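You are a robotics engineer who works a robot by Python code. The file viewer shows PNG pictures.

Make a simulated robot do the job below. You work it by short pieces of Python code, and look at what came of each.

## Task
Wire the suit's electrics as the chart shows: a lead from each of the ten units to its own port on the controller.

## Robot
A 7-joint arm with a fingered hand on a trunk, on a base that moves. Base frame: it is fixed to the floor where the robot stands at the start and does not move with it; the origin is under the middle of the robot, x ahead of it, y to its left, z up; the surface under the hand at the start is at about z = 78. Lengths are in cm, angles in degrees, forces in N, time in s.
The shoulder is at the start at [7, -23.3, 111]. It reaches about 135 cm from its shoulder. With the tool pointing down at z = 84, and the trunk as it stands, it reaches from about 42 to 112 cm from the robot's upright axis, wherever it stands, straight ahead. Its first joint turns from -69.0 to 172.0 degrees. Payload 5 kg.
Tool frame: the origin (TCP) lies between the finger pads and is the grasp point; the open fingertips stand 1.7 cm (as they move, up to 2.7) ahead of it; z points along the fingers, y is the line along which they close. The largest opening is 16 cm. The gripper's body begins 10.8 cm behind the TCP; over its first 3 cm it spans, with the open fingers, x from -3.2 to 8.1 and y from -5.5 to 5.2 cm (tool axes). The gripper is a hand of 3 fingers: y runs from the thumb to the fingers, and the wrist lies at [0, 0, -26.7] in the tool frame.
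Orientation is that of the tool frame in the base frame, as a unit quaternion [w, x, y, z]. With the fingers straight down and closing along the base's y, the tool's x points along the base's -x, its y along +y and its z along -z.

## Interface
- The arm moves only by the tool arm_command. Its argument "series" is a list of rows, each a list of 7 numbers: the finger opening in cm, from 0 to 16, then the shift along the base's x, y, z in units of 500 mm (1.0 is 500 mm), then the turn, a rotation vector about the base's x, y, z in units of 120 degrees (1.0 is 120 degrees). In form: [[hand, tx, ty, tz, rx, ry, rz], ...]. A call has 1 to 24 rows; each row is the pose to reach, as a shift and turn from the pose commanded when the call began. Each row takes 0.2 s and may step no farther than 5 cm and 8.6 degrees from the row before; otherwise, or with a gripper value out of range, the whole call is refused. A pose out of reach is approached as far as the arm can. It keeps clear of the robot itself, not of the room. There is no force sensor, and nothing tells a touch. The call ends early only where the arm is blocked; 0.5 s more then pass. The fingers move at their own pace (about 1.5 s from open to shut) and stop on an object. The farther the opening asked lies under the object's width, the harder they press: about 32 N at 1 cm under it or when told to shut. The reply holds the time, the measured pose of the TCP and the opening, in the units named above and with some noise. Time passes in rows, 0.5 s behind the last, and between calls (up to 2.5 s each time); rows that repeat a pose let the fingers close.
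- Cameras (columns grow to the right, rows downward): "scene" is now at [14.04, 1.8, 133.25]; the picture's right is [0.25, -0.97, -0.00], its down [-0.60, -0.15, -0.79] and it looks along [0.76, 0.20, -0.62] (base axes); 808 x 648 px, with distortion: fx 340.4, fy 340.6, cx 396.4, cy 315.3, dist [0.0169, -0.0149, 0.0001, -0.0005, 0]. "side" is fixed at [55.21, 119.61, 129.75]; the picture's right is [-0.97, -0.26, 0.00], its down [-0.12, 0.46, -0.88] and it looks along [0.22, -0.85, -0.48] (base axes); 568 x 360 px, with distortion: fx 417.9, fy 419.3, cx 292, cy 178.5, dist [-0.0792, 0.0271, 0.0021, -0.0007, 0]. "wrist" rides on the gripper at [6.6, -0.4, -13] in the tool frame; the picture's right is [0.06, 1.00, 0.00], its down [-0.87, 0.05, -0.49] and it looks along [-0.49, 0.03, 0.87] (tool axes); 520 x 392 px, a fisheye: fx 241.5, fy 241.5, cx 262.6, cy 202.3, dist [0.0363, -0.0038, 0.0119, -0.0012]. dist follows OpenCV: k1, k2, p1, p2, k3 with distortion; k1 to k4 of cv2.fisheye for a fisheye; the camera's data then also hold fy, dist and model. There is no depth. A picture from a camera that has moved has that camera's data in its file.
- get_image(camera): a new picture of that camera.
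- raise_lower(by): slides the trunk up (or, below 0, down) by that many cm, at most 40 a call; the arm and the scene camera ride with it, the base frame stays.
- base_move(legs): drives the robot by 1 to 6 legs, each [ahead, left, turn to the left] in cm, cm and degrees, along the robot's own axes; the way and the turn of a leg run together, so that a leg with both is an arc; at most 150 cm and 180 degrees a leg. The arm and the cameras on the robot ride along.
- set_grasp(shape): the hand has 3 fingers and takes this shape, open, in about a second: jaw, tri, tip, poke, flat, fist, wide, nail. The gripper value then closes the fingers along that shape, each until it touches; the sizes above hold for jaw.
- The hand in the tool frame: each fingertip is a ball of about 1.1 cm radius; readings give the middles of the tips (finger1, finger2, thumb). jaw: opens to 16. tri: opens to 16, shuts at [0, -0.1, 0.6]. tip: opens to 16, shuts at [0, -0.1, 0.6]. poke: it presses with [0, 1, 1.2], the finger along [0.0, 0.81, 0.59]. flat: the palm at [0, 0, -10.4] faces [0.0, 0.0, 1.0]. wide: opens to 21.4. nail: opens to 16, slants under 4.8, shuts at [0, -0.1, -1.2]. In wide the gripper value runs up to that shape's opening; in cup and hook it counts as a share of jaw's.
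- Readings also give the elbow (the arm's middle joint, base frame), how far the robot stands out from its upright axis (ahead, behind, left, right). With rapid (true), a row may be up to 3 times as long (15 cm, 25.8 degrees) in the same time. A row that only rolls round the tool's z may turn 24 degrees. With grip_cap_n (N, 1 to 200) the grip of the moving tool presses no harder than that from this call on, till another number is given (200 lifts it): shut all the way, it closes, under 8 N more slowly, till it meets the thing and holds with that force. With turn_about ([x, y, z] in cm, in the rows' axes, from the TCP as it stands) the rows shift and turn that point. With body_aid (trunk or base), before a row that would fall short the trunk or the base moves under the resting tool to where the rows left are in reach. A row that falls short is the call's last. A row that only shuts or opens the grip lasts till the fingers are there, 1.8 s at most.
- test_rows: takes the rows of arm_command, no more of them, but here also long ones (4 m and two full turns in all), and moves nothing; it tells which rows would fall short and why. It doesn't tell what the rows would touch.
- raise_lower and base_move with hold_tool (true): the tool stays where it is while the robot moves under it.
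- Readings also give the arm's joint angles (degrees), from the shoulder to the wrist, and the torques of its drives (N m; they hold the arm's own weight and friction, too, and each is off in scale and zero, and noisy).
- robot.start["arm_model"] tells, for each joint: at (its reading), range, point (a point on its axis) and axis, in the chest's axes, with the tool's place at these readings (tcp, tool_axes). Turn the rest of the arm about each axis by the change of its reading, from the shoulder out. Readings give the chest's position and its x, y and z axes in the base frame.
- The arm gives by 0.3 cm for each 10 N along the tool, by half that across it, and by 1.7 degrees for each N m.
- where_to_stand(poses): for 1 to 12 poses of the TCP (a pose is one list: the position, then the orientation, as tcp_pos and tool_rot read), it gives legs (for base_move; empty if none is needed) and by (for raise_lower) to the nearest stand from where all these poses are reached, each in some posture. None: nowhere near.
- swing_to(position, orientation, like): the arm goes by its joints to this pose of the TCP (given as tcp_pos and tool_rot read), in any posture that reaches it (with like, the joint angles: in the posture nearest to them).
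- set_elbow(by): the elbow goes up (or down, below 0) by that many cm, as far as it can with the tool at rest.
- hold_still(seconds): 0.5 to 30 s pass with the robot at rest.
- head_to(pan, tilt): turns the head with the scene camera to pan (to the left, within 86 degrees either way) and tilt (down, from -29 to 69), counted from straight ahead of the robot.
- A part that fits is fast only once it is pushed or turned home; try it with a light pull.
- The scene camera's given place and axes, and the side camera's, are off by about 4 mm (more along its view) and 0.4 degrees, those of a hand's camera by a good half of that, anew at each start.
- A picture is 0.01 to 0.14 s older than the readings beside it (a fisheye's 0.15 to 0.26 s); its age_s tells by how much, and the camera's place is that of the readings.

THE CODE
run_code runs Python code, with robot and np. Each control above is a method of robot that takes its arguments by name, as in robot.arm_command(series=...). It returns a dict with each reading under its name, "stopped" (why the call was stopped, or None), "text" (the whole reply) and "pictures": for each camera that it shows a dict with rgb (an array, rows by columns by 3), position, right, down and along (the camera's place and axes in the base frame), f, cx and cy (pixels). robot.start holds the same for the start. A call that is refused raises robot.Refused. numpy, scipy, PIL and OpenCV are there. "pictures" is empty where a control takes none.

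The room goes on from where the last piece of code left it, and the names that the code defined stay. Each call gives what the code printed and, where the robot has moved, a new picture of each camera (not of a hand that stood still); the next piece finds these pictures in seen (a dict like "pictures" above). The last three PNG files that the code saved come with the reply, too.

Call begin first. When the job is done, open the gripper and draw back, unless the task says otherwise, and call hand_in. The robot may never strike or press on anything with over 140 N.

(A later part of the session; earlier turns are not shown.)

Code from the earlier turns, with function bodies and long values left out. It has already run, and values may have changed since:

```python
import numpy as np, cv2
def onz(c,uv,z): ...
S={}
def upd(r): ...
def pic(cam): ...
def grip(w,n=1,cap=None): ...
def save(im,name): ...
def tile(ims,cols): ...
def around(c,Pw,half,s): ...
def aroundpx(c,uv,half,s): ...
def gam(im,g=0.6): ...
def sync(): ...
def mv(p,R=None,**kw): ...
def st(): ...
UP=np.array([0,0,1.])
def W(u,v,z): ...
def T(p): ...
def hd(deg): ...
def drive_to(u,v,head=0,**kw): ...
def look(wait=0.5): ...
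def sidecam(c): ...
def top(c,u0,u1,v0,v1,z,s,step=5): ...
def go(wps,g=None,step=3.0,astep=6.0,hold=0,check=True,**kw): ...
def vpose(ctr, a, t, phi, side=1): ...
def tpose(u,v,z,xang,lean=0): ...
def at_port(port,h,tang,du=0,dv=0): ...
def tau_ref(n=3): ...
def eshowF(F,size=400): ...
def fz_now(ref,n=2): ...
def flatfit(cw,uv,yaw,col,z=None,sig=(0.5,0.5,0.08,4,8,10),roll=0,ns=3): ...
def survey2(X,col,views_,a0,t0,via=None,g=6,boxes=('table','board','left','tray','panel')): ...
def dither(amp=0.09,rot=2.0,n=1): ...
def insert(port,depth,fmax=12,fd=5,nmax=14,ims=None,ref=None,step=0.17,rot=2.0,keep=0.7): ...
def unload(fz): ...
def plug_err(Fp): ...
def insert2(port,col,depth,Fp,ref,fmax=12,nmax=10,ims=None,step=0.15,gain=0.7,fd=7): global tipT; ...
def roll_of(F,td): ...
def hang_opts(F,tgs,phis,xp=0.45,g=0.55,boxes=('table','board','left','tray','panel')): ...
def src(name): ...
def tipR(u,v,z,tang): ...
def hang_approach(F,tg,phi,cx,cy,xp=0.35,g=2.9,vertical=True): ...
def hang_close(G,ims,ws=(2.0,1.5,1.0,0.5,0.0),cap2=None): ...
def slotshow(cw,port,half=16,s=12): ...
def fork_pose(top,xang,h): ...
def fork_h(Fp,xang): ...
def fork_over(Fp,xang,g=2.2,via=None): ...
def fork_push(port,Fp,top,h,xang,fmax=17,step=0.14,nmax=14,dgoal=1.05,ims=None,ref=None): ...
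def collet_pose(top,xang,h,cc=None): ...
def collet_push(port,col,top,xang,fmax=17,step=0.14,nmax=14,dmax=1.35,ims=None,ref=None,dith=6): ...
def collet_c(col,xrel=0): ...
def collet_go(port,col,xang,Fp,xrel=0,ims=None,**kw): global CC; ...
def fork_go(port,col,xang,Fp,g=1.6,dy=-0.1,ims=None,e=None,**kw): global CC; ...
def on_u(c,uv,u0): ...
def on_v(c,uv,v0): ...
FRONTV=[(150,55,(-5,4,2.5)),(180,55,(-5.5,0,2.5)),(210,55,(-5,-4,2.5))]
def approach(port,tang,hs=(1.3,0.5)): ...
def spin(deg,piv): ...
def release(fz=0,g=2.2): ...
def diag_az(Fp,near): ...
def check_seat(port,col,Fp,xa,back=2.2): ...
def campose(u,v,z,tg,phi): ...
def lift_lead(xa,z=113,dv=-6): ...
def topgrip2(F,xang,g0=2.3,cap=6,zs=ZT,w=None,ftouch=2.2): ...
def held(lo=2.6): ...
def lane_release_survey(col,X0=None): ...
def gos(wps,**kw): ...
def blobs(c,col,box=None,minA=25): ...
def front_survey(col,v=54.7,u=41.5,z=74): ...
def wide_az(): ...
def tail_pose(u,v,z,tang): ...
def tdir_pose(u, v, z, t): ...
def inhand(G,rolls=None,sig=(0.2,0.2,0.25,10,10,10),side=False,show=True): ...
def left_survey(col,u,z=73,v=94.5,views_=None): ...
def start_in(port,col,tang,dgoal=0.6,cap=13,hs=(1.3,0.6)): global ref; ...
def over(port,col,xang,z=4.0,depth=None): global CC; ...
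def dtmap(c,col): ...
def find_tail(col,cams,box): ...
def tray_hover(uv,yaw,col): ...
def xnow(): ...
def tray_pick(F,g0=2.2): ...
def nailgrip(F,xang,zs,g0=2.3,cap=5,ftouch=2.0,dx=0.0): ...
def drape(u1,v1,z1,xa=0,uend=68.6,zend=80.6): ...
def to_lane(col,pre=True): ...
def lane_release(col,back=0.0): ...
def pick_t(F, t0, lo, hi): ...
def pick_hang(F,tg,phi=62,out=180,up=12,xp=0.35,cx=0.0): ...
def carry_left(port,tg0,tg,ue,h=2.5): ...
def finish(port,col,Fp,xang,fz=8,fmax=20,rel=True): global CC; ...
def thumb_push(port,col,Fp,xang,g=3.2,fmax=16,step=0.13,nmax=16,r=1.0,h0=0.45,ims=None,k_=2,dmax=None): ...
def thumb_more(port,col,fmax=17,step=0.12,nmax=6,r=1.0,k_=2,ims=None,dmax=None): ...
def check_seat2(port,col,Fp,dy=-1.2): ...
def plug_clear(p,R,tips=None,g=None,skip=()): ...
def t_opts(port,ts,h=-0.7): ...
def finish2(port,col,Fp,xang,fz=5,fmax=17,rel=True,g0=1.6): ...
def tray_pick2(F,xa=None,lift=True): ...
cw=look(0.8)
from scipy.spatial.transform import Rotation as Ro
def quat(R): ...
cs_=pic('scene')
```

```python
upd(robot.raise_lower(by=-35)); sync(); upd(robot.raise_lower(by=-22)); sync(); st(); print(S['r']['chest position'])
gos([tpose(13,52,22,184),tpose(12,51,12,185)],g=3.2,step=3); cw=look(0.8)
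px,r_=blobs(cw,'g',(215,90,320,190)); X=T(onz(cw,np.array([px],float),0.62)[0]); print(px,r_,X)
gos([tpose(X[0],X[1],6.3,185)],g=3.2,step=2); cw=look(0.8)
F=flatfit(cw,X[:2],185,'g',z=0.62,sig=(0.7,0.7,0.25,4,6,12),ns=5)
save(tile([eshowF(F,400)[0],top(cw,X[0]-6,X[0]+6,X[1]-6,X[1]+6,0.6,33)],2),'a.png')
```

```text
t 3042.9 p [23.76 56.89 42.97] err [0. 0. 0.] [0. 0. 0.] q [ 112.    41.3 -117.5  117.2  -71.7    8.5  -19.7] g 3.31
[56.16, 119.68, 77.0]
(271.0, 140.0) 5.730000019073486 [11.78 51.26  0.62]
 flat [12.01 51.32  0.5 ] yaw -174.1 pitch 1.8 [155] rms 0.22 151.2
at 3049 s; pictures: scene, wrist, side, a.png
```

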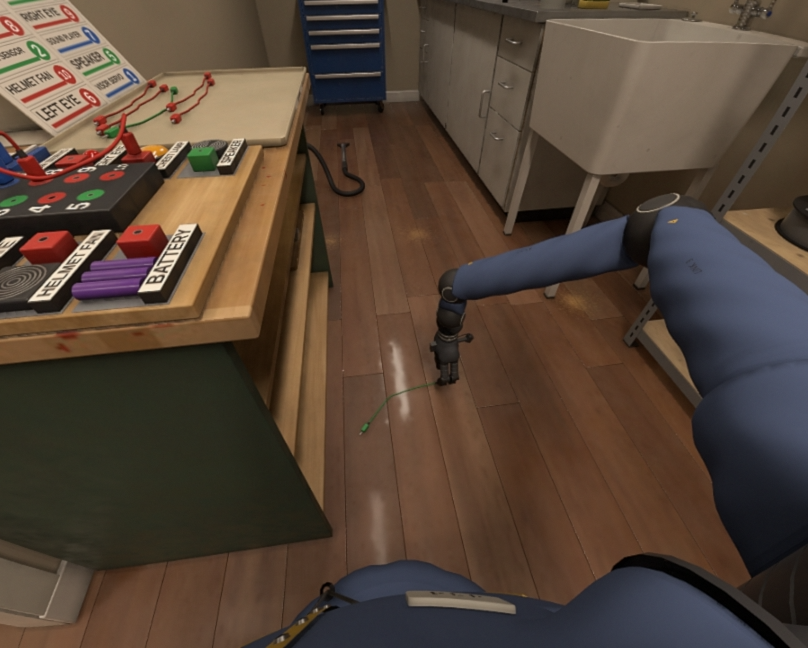

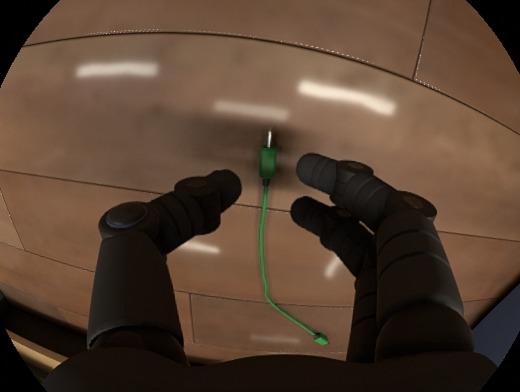

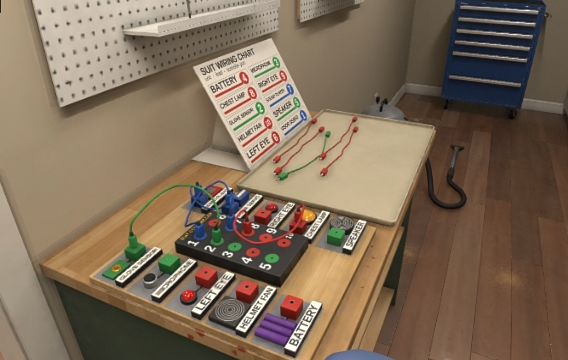

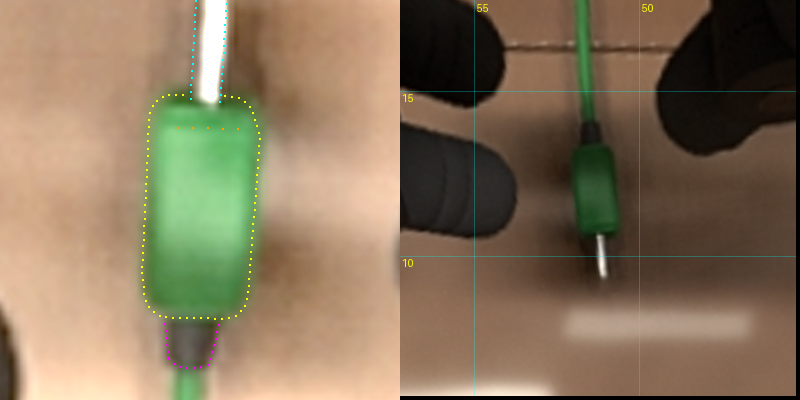

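```python
upd(robot.set_grasp(shape='nail')); grip(2.3,2); cw,ims=nailgrip(F,186,-0.1)
if held():
    gos([tpose(14,52,14,186),tpose(20,56,28,184),tpose(20,58,42,182)],step=2.0); cw=look(1.0); ims.append(gam(aroundpx(cw,(271,195),45,4),0.7)); print(S['tips'][:,1],held())
save(tile(ims,4),'a.png')
```

```text
nail k 7 f 4.6 z -0.04 [[1.45, -1.2], [1.31, -1.23], [-1.77, -1.38]] [[1.45, -1.2], [1.31, -1.23], [-1.77, -1.38]]
[ 1.27  1.27 -1.77] True
at 3081 s; pictures: scene, wrist, side, a.png
```

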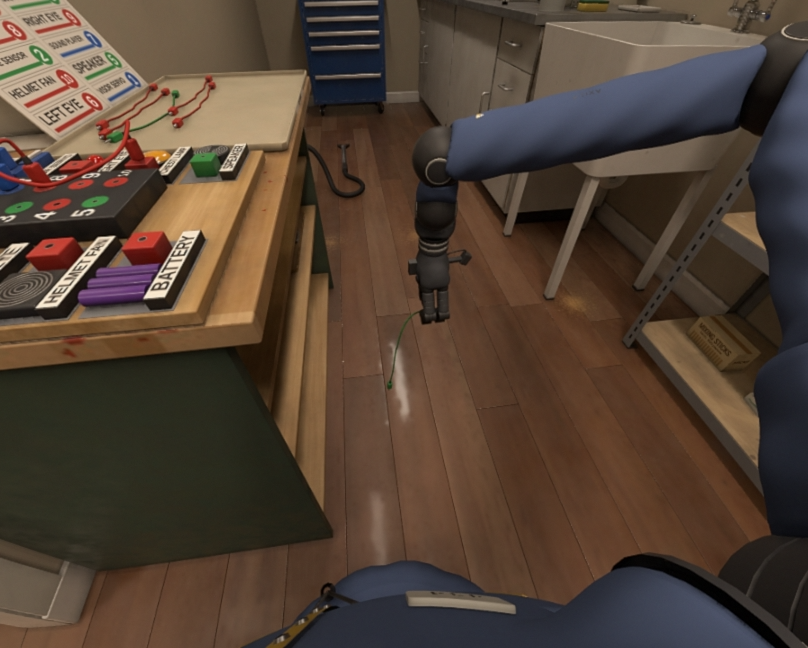

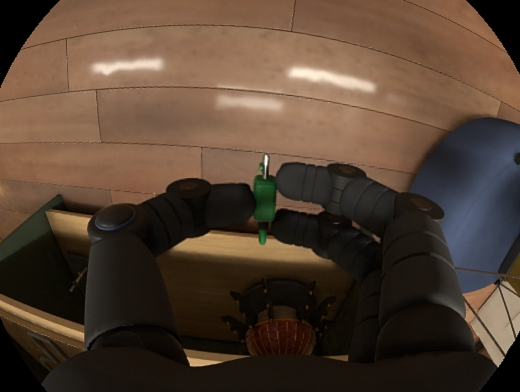

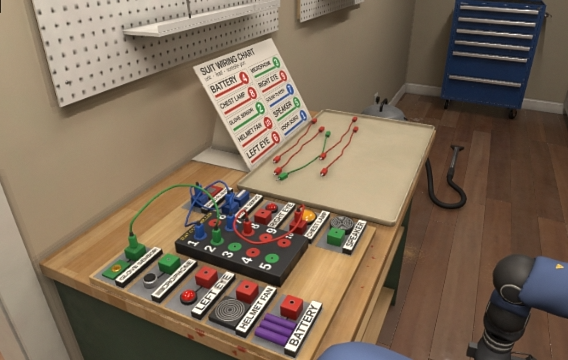

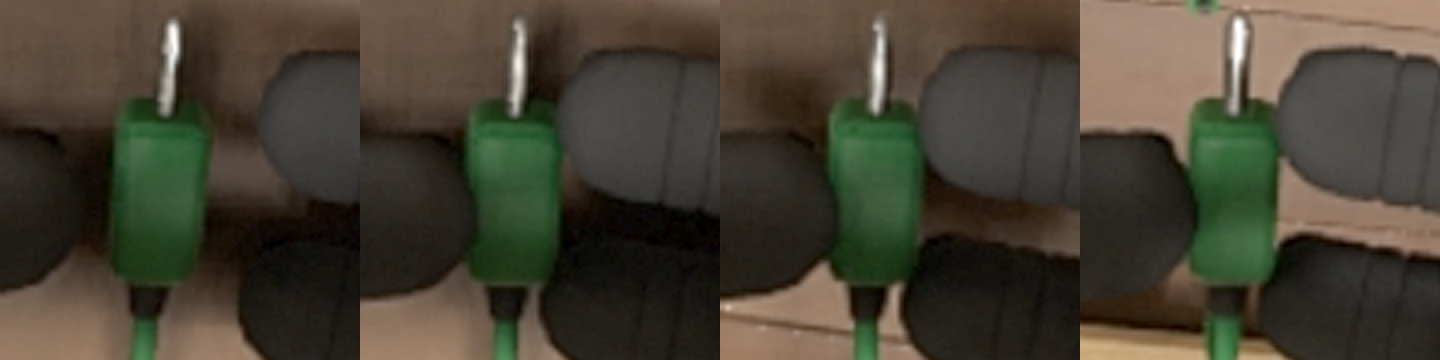

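```python
cd=sidecam(pic('side')); print('last tail was at',T(on_v(cd,(408,258),55)),T(on_v(cd,(408,258),56.5)))
upd(robot.raise_lower(by=30)); sync(); upd(robot.raise_lower(by=27)); sync(); print(S['r']['chest position'],held())
gos([tpose(24,56,114,150),tpose(34,52,116,100),tpose(52,46,116,70)],step=1.6,astep=4); print(held())
drive_to(70,137,-90,hold_tool=True); S['off']=np.zeros(3); cw=look(1.0); st(); print(S['tips'][:,1],S['r']['chest position'])
```

```text
last tail was at [40.73 55.   73.03] [40.6 56.5 74.2]
[55.85, 119.47, 134.8] True
True
base [ 69.38 137.13   0.  ] -89.9 tcp [ 52.21  46.26 115.97]
t 3112.7 p [ 59.13  37.03 115.99] err [0.   0.02 0.02] [0. 0. 0.] q [ 123.3   20.  -130.8   80.6  -67.3   34.3   76.4] g 0.77
[ 1.37  1.32 -1.8 ] [90.91, 123.11, 134.77]
at 3113 s; pictures: scene, wrist, side
```

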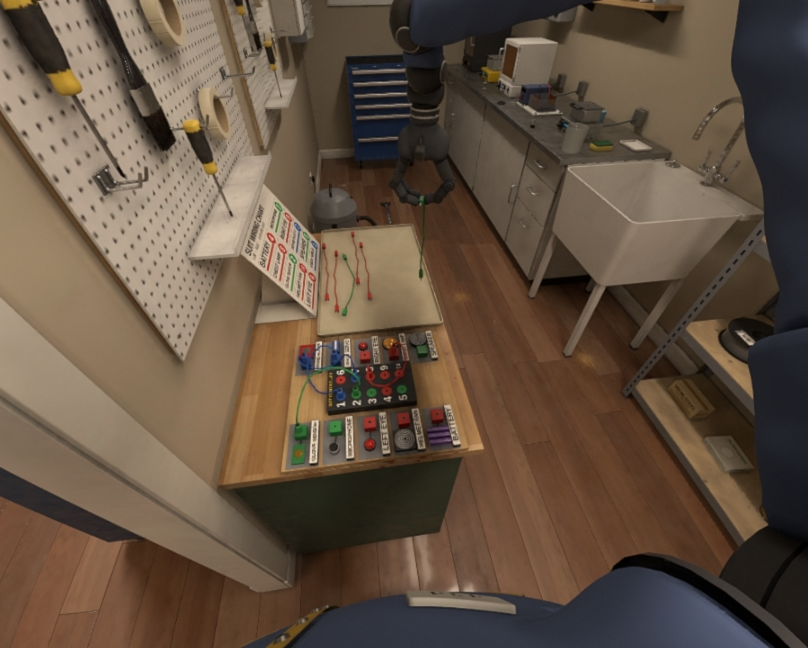

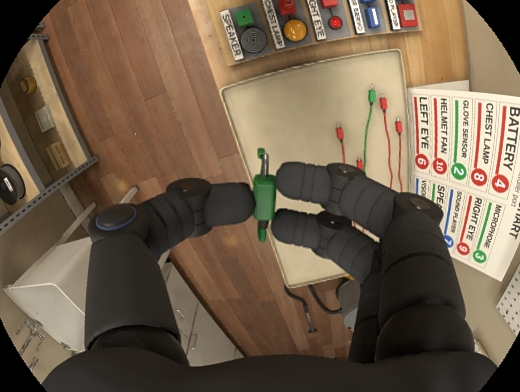

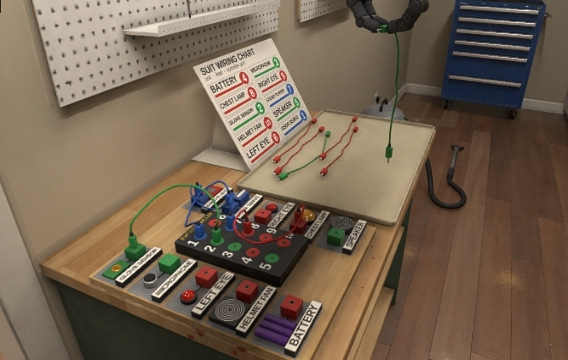

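```python
code='''
def tail_now(col):
    cs_=pic('scene'); cd=sidecam(pic('side')); XL,s,sd=find_tail(col,[cs_,cd],[(37,45),(51,60),(70,79)]); print(' tail',XL,'%.2f %.2f'%(s,sd))
    save(tile([around(cs_,W(*XL)+hd(0)*5,40,8),around(cd,W(*XL)+hd(0)*5,40,8)],2),'a.png'); return XL
'''
open('lib20.py','a').write(code); exec(code)
to_lane('g'); XL=tail_now('g')
u0=T(S['cp'])[0]; ref=tau_ref(2)
for z in (80.0,79.7,79.4):
    mv(*tpose(u0+1.2,54.0,z,0),step=0.5); f=fz_now(ref,1); print(z,'%.1f'%f,np.array(S['r']['fingertips'])[:,1:].tolist())
    if f>2.5: break
XL=tail_now('g')
```

```text
tail [40.7  54.73 85.7 ] 0.18550460971331972 0.28394541729001366
[ 1.42  1.3  -1.8 ]
 tail [40.5  57.08 75.4 ] 0.22 0.45
80.0 2.4 [[1.35, -1.13], [1.35, -1.12], [-1.8, -1.3]]
79.7 6.0 [[1.35, -1.13], [1.35, -1.12], [-1.8, -1.3]]
 tail [40.62 57.45 76.77] 0.24 0.46
at 3141 s; pictures: scene, wrist, side, a.png
```

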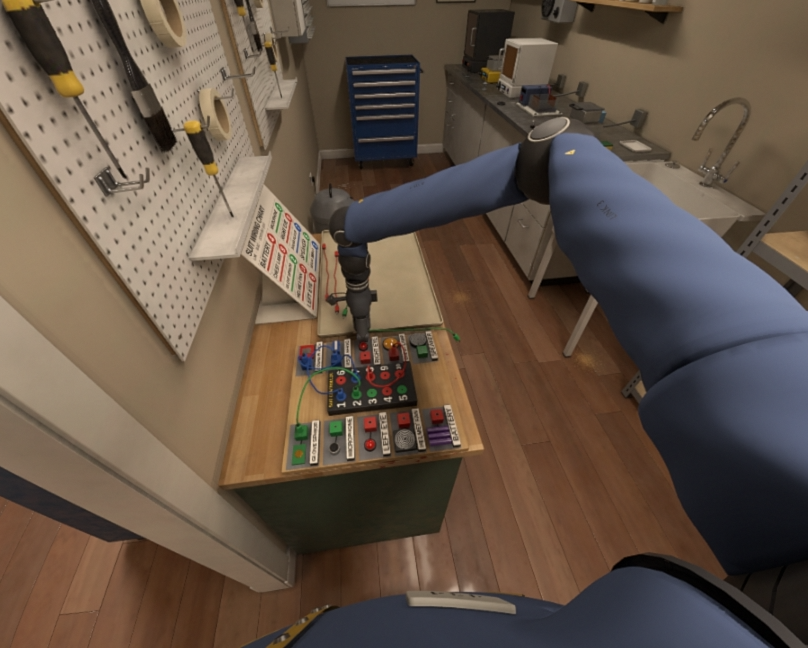

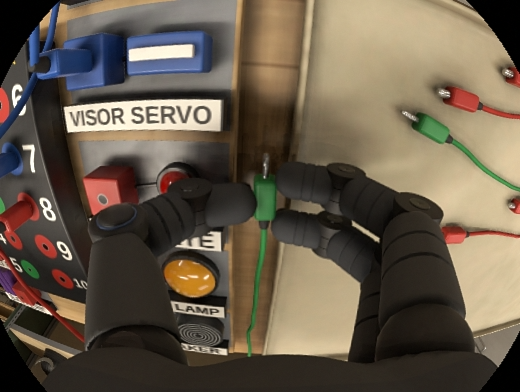

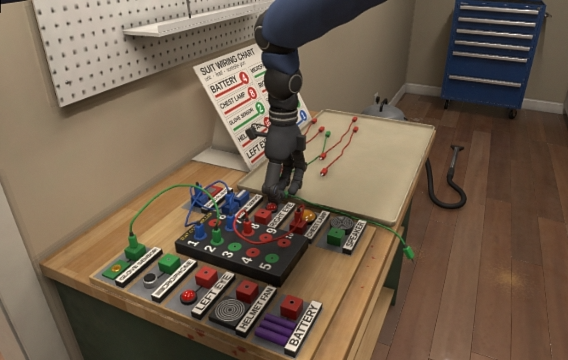

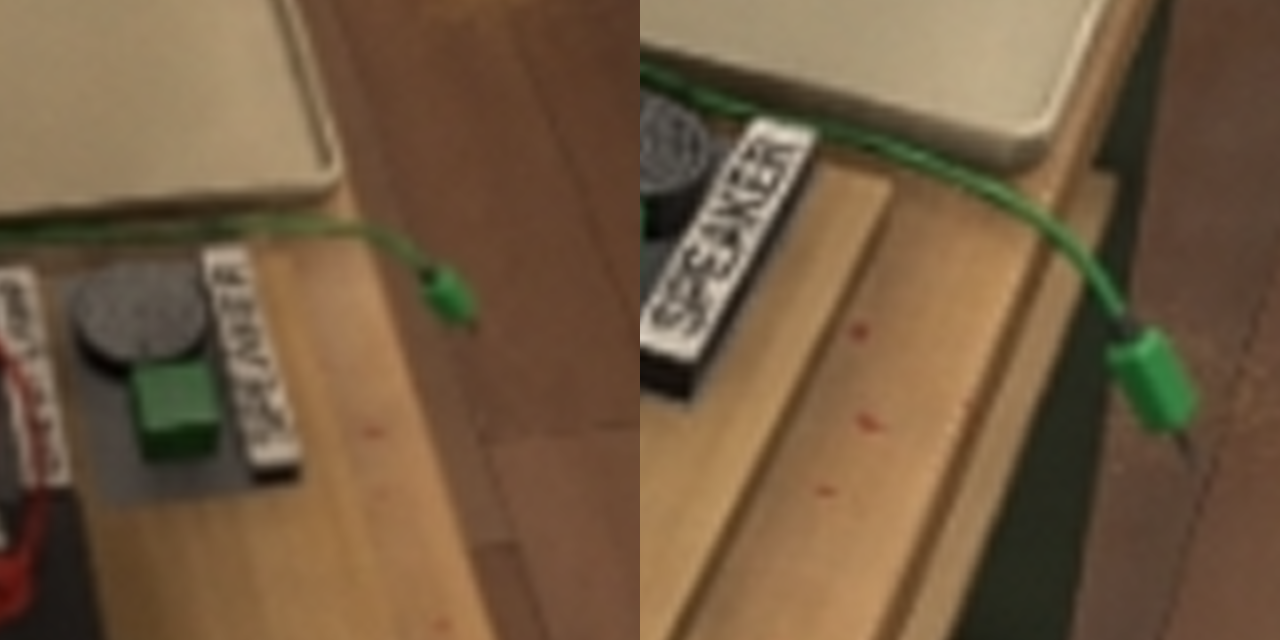

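```python
code='''
def soft_open():
    ims=[]; grip(0,2,cap=1.5); g0=S['r']['grip_width']
    for g in (g0+0.3,g0+0.62,g0+0.95,2.2):
        grip(g,1); cw=look(0.3); ims.append(gam(aroundpx(cw,(271,205),60,2.5),0.7)); print(' g %.2f'%g,S['tips'][:,1])
    save(tile(ims,4),'b.png')
'''
open('lib20.py','a').write(code); exec(code)
mv(*tpose(u0+1.7,54.0,80.0,0),step=0.3); upd(robot.hold_still(seconds=1.5)); soft_open(); upd(robot.hold_still(seconds=2)); XL=tail_now('g')
```

```text
Traceback (most recent call last):
  File "code311", line 9, in <module>
    mv(*tpose(u0+1.7,54.0,80.0,0),step=0.3); upd(robot.hold_still(seconds=1.5)); soft_open(); upd(robot.hold_still(seconds=2)); XL=tail_now('g')
                                                                                 ~~~~~~~~~^^
  File "code19", line 3, in look
    c=snap(wait=wait); cc=corr(c,HE)
  File "code7", line 6, in snap
    if wait: upd(robot.hold_still(seconds=wait))
                 ~~~~~~~~~~~~~~~~^^^^^^^^^^^^^^
Refused: 0.3 is not a number from 0.5 to 30
at 3145 s; pictures: scene, wrist, side
```

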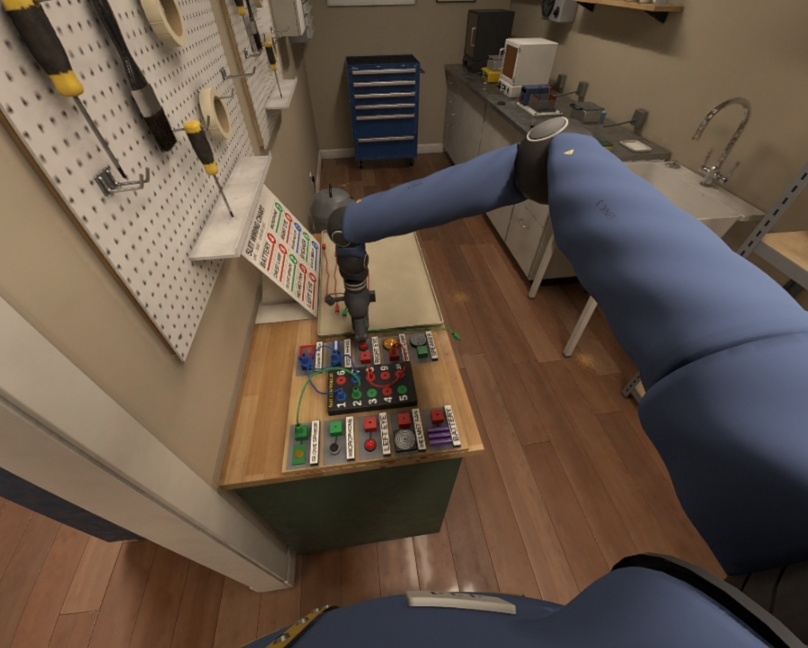

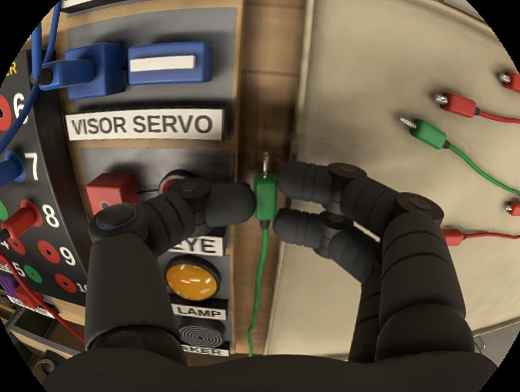

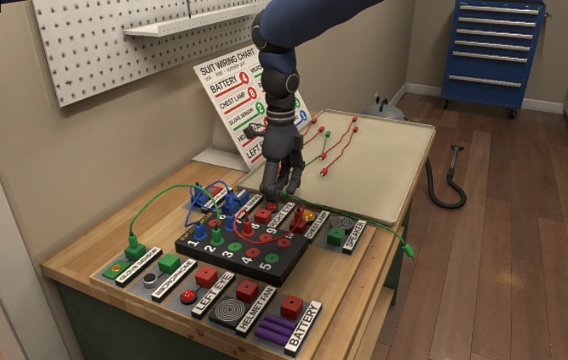

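```python
code='''
def soft_open(first=True):
    ims=[]
    if first: grip(0,2,cap=1.5); g0=S['r']['grip_width']; gs=(g0+0.3,g0+0.62,g0+0.95,2.2)
    else: g0=S['g']; gs=(g0+0.32,g0+0.65,2.2)
    for g in gs:
        grip(g,1); cw=look(0.5); ims.append(gam(aroundpx(cw,(271,205),60,2.5),0.7)); print(' g %.2f'%g,S['tips'][:,1])
    save(tile(ims,4),'b.png')
'''
open('lib20.py','a').write(code); exec(code)
print(S['g']); soft_open(False); upd(robot.hold_still(seconds=2)); XL=tail_now('g')
```

```text
1.04
 g 1.36 [ 1.71  1.63 -2.12]
 g 1.69 [ 1.83  1.81 -2.32]
 g 2.20 [ 2.25  2.23 -2.57]
 tail [40.65 57.29 75.97] 0.23 0.41
at 3150 s; pictures: scene, wrist, side, b.png, a.png
```

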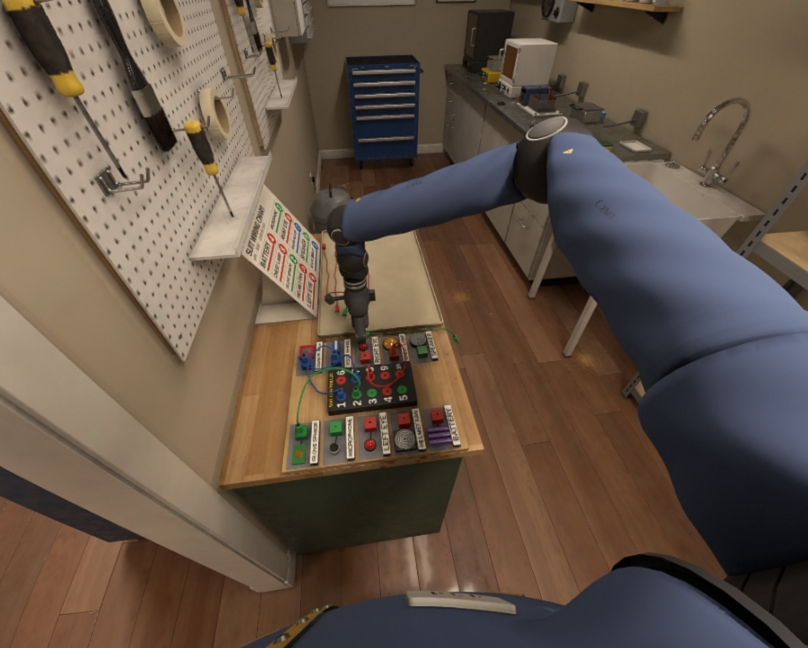

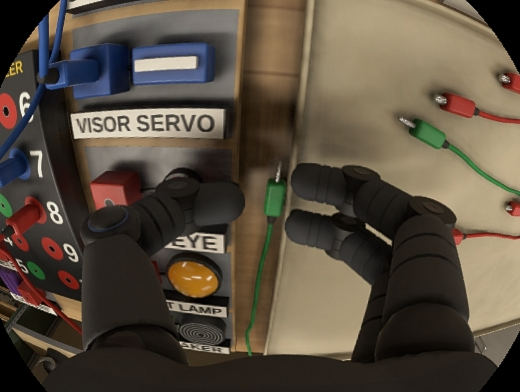

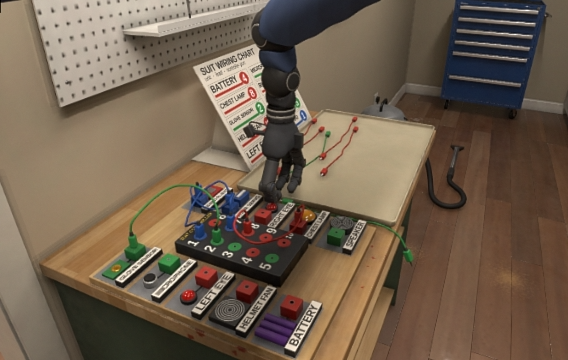

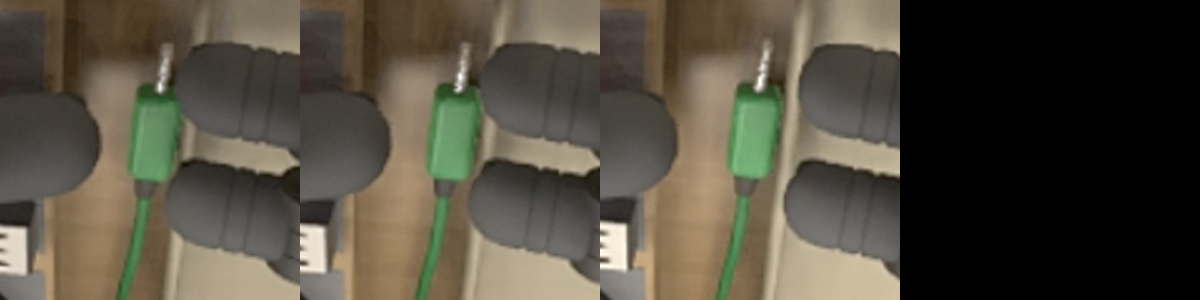

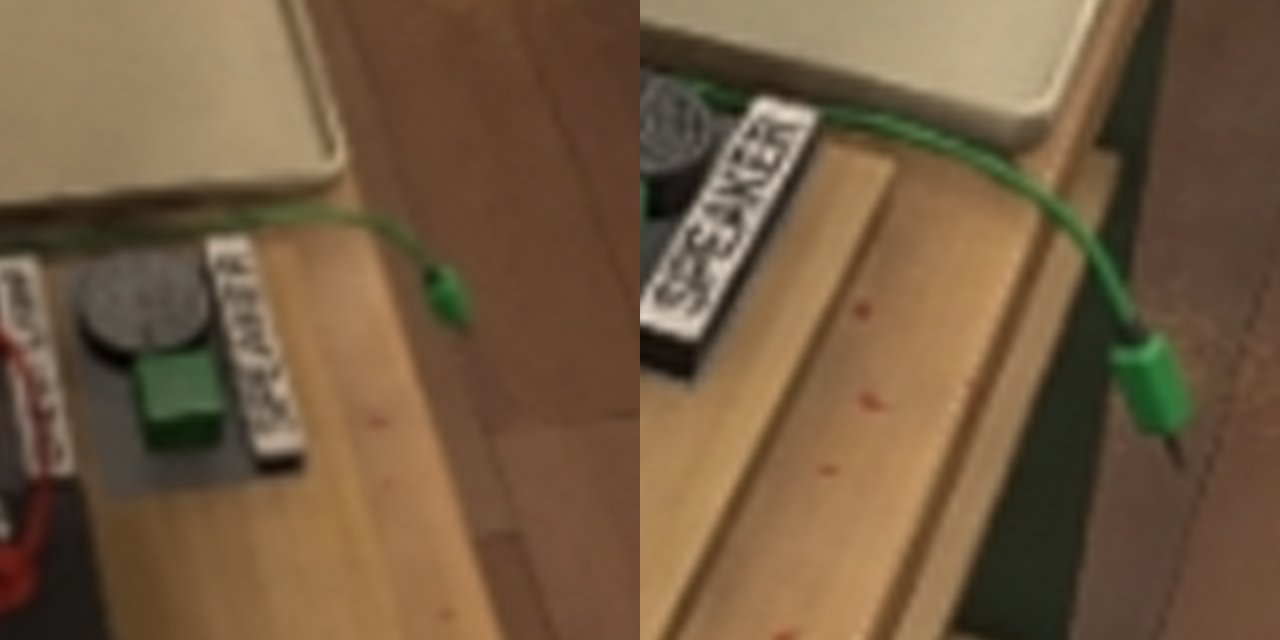

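```python
code='''
def lane_leave(col,v=56):
    gos([(S['cp']+UP*8,S['cR']),tpose(58,56,98,45),tpose(44,58,96,110)],step=2.5,g=3)
    upd(robot.set_grasp(shape='jaw')); S['g']=7
    gos([tpose(33,58,90,165)],step=2.5,g=7)
    mv(*vpose(W(35,v,77.5),-UP,hd(180),55),g=7); cw=look(1.0)
    px,r_=blobs(cw,col,(215,110,320,235)); X=on_u(cw,px,41.2); print(px,r_,T(X)); assert r_>1
    return survey2(X,col,FRONTV,-UP,hd(180),g=7)
'''
open('lib20.py','a').write(code); exec(code)
F=lane_leave('g'); print(pick_t(F,190,160,215)); hang_opts(F,(160,175,190,205,215),(56,62,68)); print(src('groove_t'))
```

```text
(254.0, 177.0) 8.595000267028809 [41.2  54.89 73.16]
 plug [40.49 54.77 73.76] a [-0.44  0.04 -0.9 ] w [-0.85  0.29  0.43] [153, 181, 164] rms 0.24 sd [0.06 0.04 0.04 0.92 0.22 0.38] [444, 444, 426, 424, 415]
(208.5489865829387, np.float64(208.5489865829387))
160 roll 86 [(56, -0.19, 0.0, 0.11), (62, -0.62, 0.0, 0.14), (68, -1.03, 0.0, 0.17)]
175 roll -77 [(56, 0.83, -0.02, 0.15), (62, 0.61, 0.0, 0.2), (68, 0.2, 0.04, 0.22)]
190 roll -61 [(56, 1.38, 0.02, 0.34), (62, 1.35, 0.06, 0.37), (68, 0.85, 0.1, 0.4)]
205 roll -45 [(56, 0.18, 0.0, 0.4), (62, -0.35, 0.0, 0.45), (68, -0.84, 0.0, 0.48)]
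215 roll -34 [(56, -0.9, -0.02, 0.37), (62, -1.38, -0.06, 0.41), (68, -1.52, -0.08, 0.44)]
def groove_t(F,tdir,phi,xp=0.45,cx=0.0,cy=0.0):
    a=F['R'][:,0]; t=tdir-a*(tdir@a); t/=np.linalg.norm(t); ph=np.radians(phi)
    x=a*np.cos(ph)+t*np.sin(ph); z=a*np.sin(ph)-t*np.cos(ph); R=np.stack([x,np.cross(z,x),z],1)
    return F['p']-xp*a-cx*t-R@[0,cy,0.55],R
at 3170 s; pictures: scene, wrist, side, a.png
```

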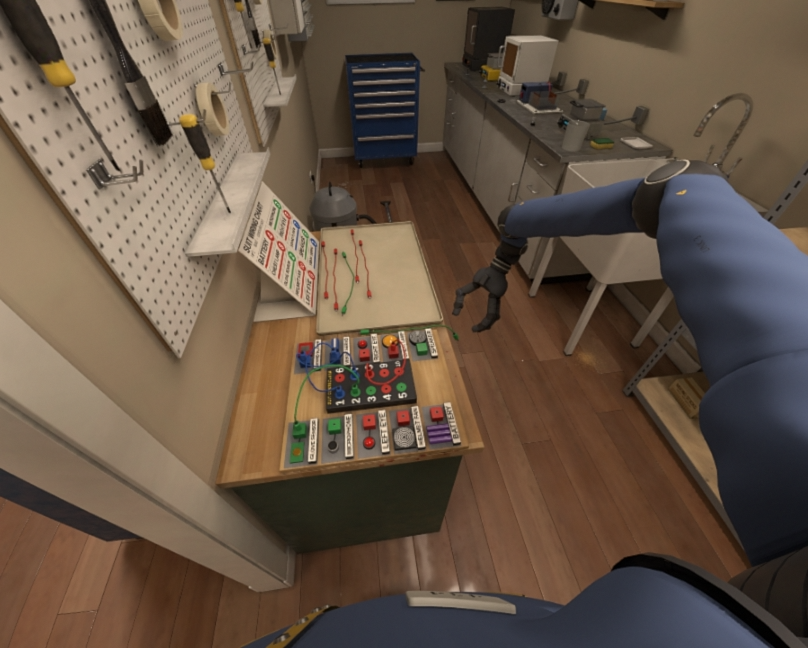

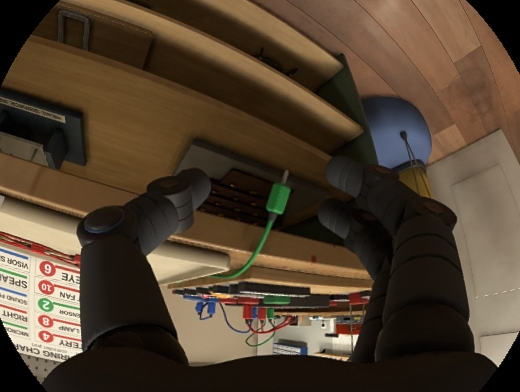

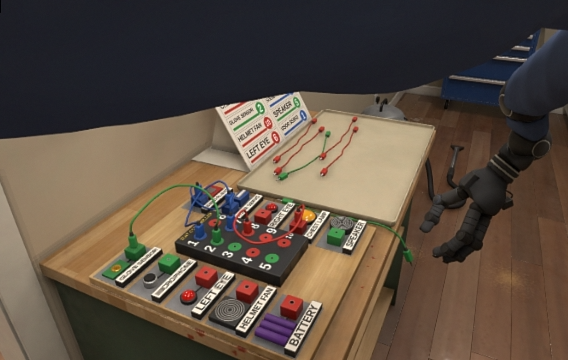

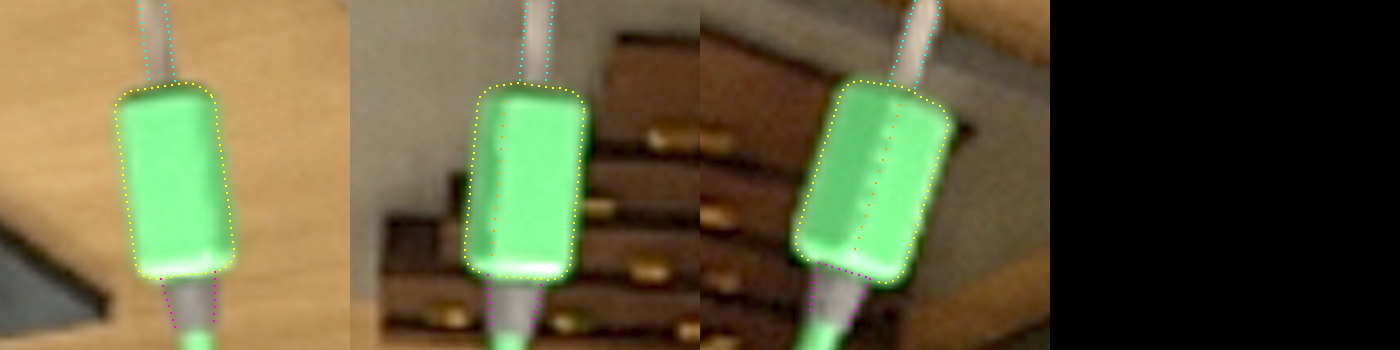

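```python
code='''
def pick_hang2(F,tg,phi=60,out=180,up=12,xp=0.3,cx=0.03,cy=0.38):
    G,ims=hang_approach(F,tg,phi,cx,cy,xp=xp,g=2.8,vertical=False)
    G=hang_close(G,ims,ws=(1.7,1.2,0.7,0.0),cap2=7); assert held(2.0)
    p0=S['cp'].copy(); go([(p0+hd(out)*0.5+UP*3,None),(p0+hd(out)*0.5+UP*max(6,up-6),None),(p0-hd(out)*1.5+UP*up,None)],step=1.3)
    G=inhand(G); grip(0,2,cap=8); return G
'''
open('lib20.py','a').write(code); exec(code)
hang_opts(F,(192,196),(58,60))
G=pick_hang2(F,194,phi=59)
```

```text
192 roll -59 [(58, 1.42, 0.04, 0.36), (60, 1.36, 0.06, 0.37)]
196 roll -54 [(58, 1.06, 0.04, 0.39), (60, 0.88, 0.04, 0.41)]
 refit [40.61 54.73 73.69] [-0.43  0.04 -0.9 ] [-0.86  0.29  0.43] [180, 151, 184, 165] 0.22
 in hand [0.14 0.37 0.76] a [0.5  0.01 0.87] w [ 0.71  0.57 -0.42] [213] rms 0.20 [(np.float64(157.2), 0.0, 0.0), (np.float64(157.0), 0.0, 0.1), (np.float64(156.9), 0.0, 0.1)]
 want [0.18 0.38 0.79]
1.7 [ 1.98  1.89 -2.04]
1.2 [ 1.69  1.7  -1.8 ]
0.7 [ 1.42  1.4  -1.55]
0.0 [ 1.4   1.4  -1.55]
[ 1.41  1.4  -1.55]
 in hand [0.14 0.27 0.81] a [ 0.51 -0.06  0.86] w [ 0.73  0.56 -0.39] [166] rms 0.24 [(np.float64(122.3), 0.0, 0.0), (np.float64(122.3), 0.0, 0.0), (np.float64(122.2), 0.0, 0.0), (np.float64(122.1), 0.0, 0.1), (np.float64(122.1), 0.01, 0.1)]
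 in hand [0.1  0.28 0.9 ] a [ 0.53 -0.06  0.85] w [ 0.74  0.53 -0.42] [166] [127, 122, 121, 114] [ 1.41  1.4  -1.55]
 tipT [1.51 0.12 3.17] axis [ 0.53 -0.06  0.85] t [ 0.85  0.04 -0.52]
at 3188 s; pictures: scene, wrist, side, a.png
```

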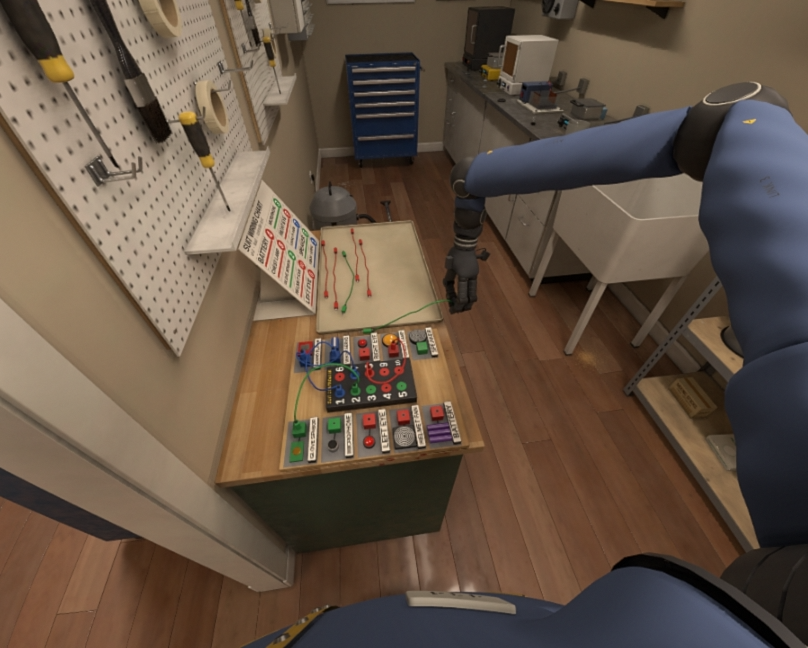

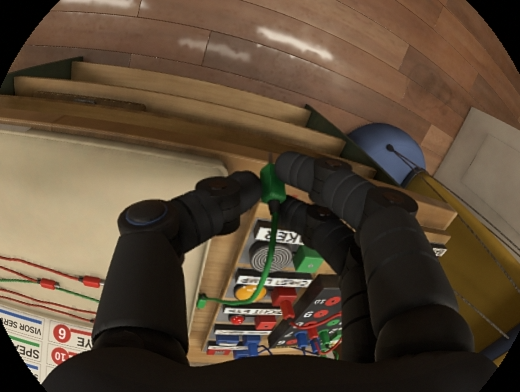

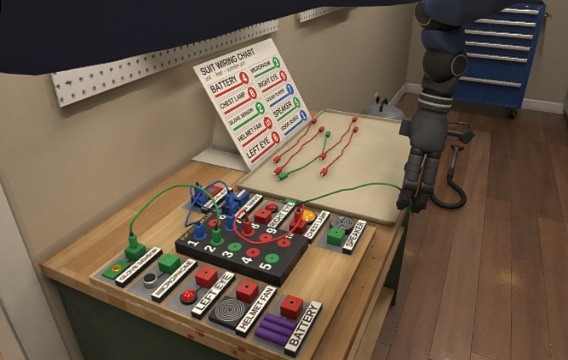

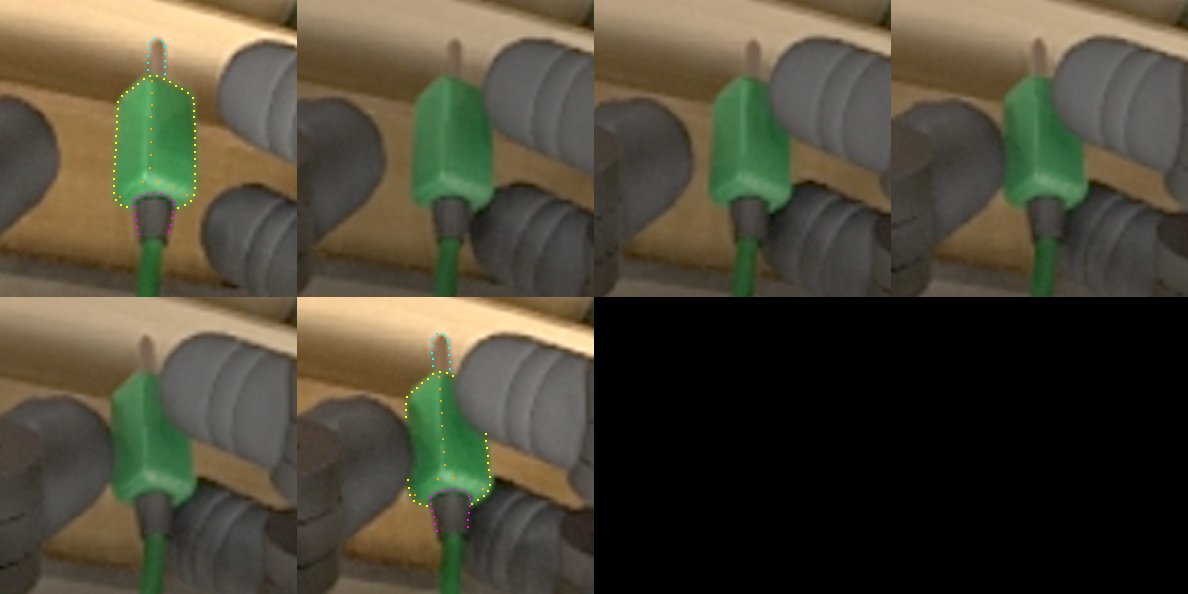

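```python
G=carry_left('mic',194,210,73)
```

```text
base [ 73.36 152.79   0.  ] -90.0 tcp [ 58.04  71.   123.77]
[[1.51, 1.27, 0.58], [-1.48, 1.28, 0.6], [-0.02, -1.5, 0.56]]
 in hand [0.06 0.37 0.94] a [ 0.37 -0.03  0.93] w [ 0.74  0.61 -0.28] [103, 29] [98, 96, 95, 86] [ 1.07  1.29 -1.27]
 tipT [1.05 0.29 3.42] axis [ 0.37 -0.03  0.93] t [ 0.93  0.01 -0.37]
 fit [0.06 0.36 0.94] [ 0.37 -0.03  0.93] [100, 29] rms 0.20 [0.02 0.01 0.04 1.82 0.43 0.53] [(np.float64(97.8), 0.0, 0.0), (np.float64(97.8), 0.0, 0.2)] dv [0.04 0.01 0.  ]
 tipT [1.04 0.29 3.42] axis [ 0.37 -0.03  0.93] t [ 0.93  0.01 -0.37]
t 3227.2 p [90.44 69.53 88.  ] err [-0.26  0.05 -0.09] [-0.15 -0.17  0.07] q [  92.7   26.3 -112.8   96.6  -50.    26.3  -47.1] g 0.56
at 3227 s; pictures: scene, wrist, side, b.png, c.png
```

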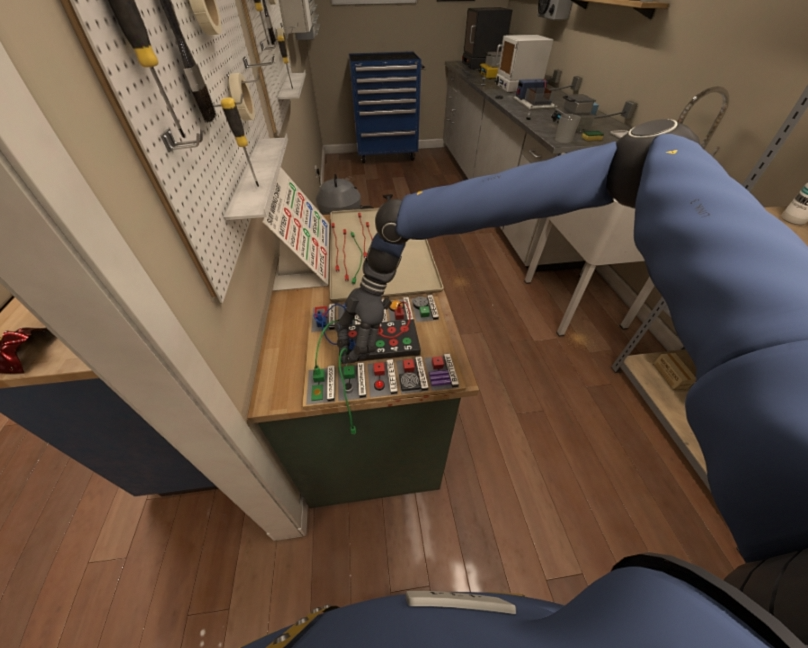

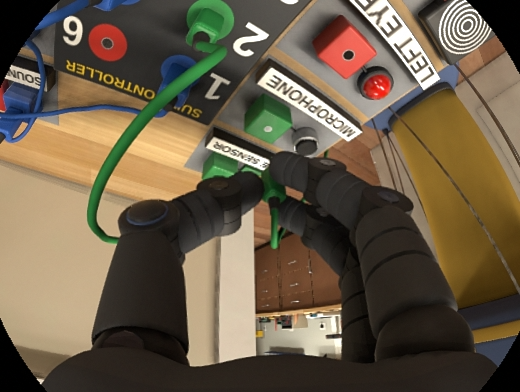

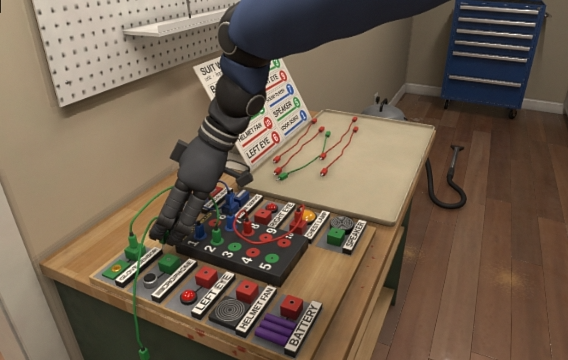

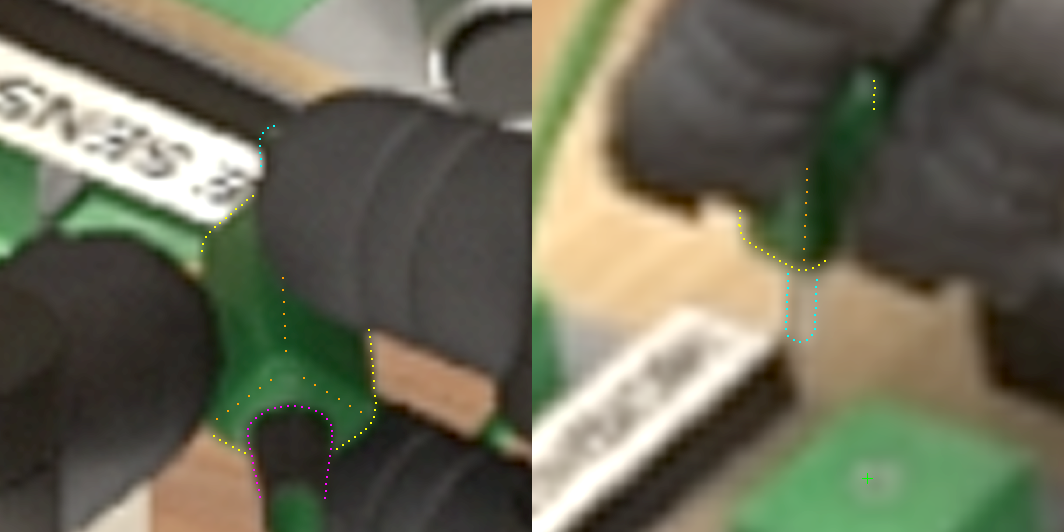

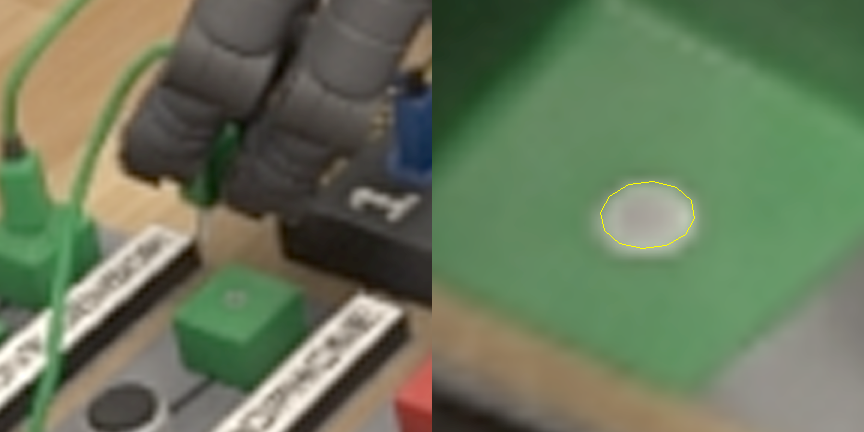

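```python
t_opts('mic',(195,205,215))
mv(*at_port('mic',2.3,205),step=0.8,astep=3)
Fp,log=start_in('mic','g',205,dgoal=0.75)
```

```text
195 {'p1': 2.53, 'p2': 4.56, 'glove': 5.31} {'board': 3.33, 'left': 1.58, 'right': 11.99}
205 {'p1': 2.78, 'p2': 5.17, 'glove': 5.56} {'board': 3.33, 'left': 1.58, 'right': 11.97}
215 {'p1': 3.16, 'glove': 5.34, 'p2': 5.76} {'board': 3.33, 'left': 1.58, 'right': 12.1}
 fit [0.07 0.36 0.95] [ 0.37 -0.03  0.93] [100, 30] rms 0.23 [0.02 0.01 0.05 2.25 0.58 0.63] [(np.float64(91.8), 0.0, 0.0), (np.float64(90.5), 0.0, 0.2)] dv [0.03 0.   0.  ]
 tipT [1.05 0.26 3.43] axis [ 0.37 -0.03  0.93] t [ 0.93  0.01 -0.37]
 fit [0.02 0.35 1.01] [ 0.35 -0.04  0.94] [102, 28] rms 0.24 [0.02 0.01 0.05 1.92 0.46 0.51] [(np.float64(92.7), 0.0, 0.0), (np.float64(92.6), 0.01, 0.1)] dv [0.01 0.01 0.01]
 tipT [0.96 0.25 3.51] axis [ 0.35 -0.04  0.94] t [ 0.94  0.01 -0.35]
  vservo [0.06 0.   0.02] [ 0.11  0.03 -0.59] 26
  vservo [0.06 0.   0.02] [ 0.11  0.03 -0.59] 26
  vservo [-0.08 -0.07 -0.06] [ 0.11  0.06 -0.59] 26
  d -0.03 F -0.7 [0.05 0.04] [ 1.01  1.29 -1.3 ]
  d 0.15 F -0.6 [-0.03 -0.07] [ 1.01  1.29 -1.3 ]
  d 0.31 F 2.2 [ 0.01 -0.01] [ 1.01  1.29 -1.3 ]
  d 0.37 F 2.4 [0.03 0.02] [ 1.01  1.29 -1.3 ]
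  d 0.47 F 3.9 [ 0.04 -0.02] [ 1.01  1.29 -1.3 ]
  depth 0.44 axis [-0.02  0.   -1.  ] n [ 0.28  0.96 -0.  ] [91, 19] sdz 0.04
  depth 0.65 axis [ 0.02 -0.   -1.  ] n [0.23 0.97 0.  ] [81, 18] sdz 0.04
     F 2.2 tool z 2.93 [ 0.86  1.29 -1.3 ]
  depth 0.80 axis [-0.01 -0.01 -1.  ] n [ 0.24  0.97 -0.01] [74, 10] sdz 0.05
     F 3.6 tool z 2.85 [ 0.86  1.29 -1.3 ]
at 3250 s; pictures: scene, wrist, side, b.png, a.png
```

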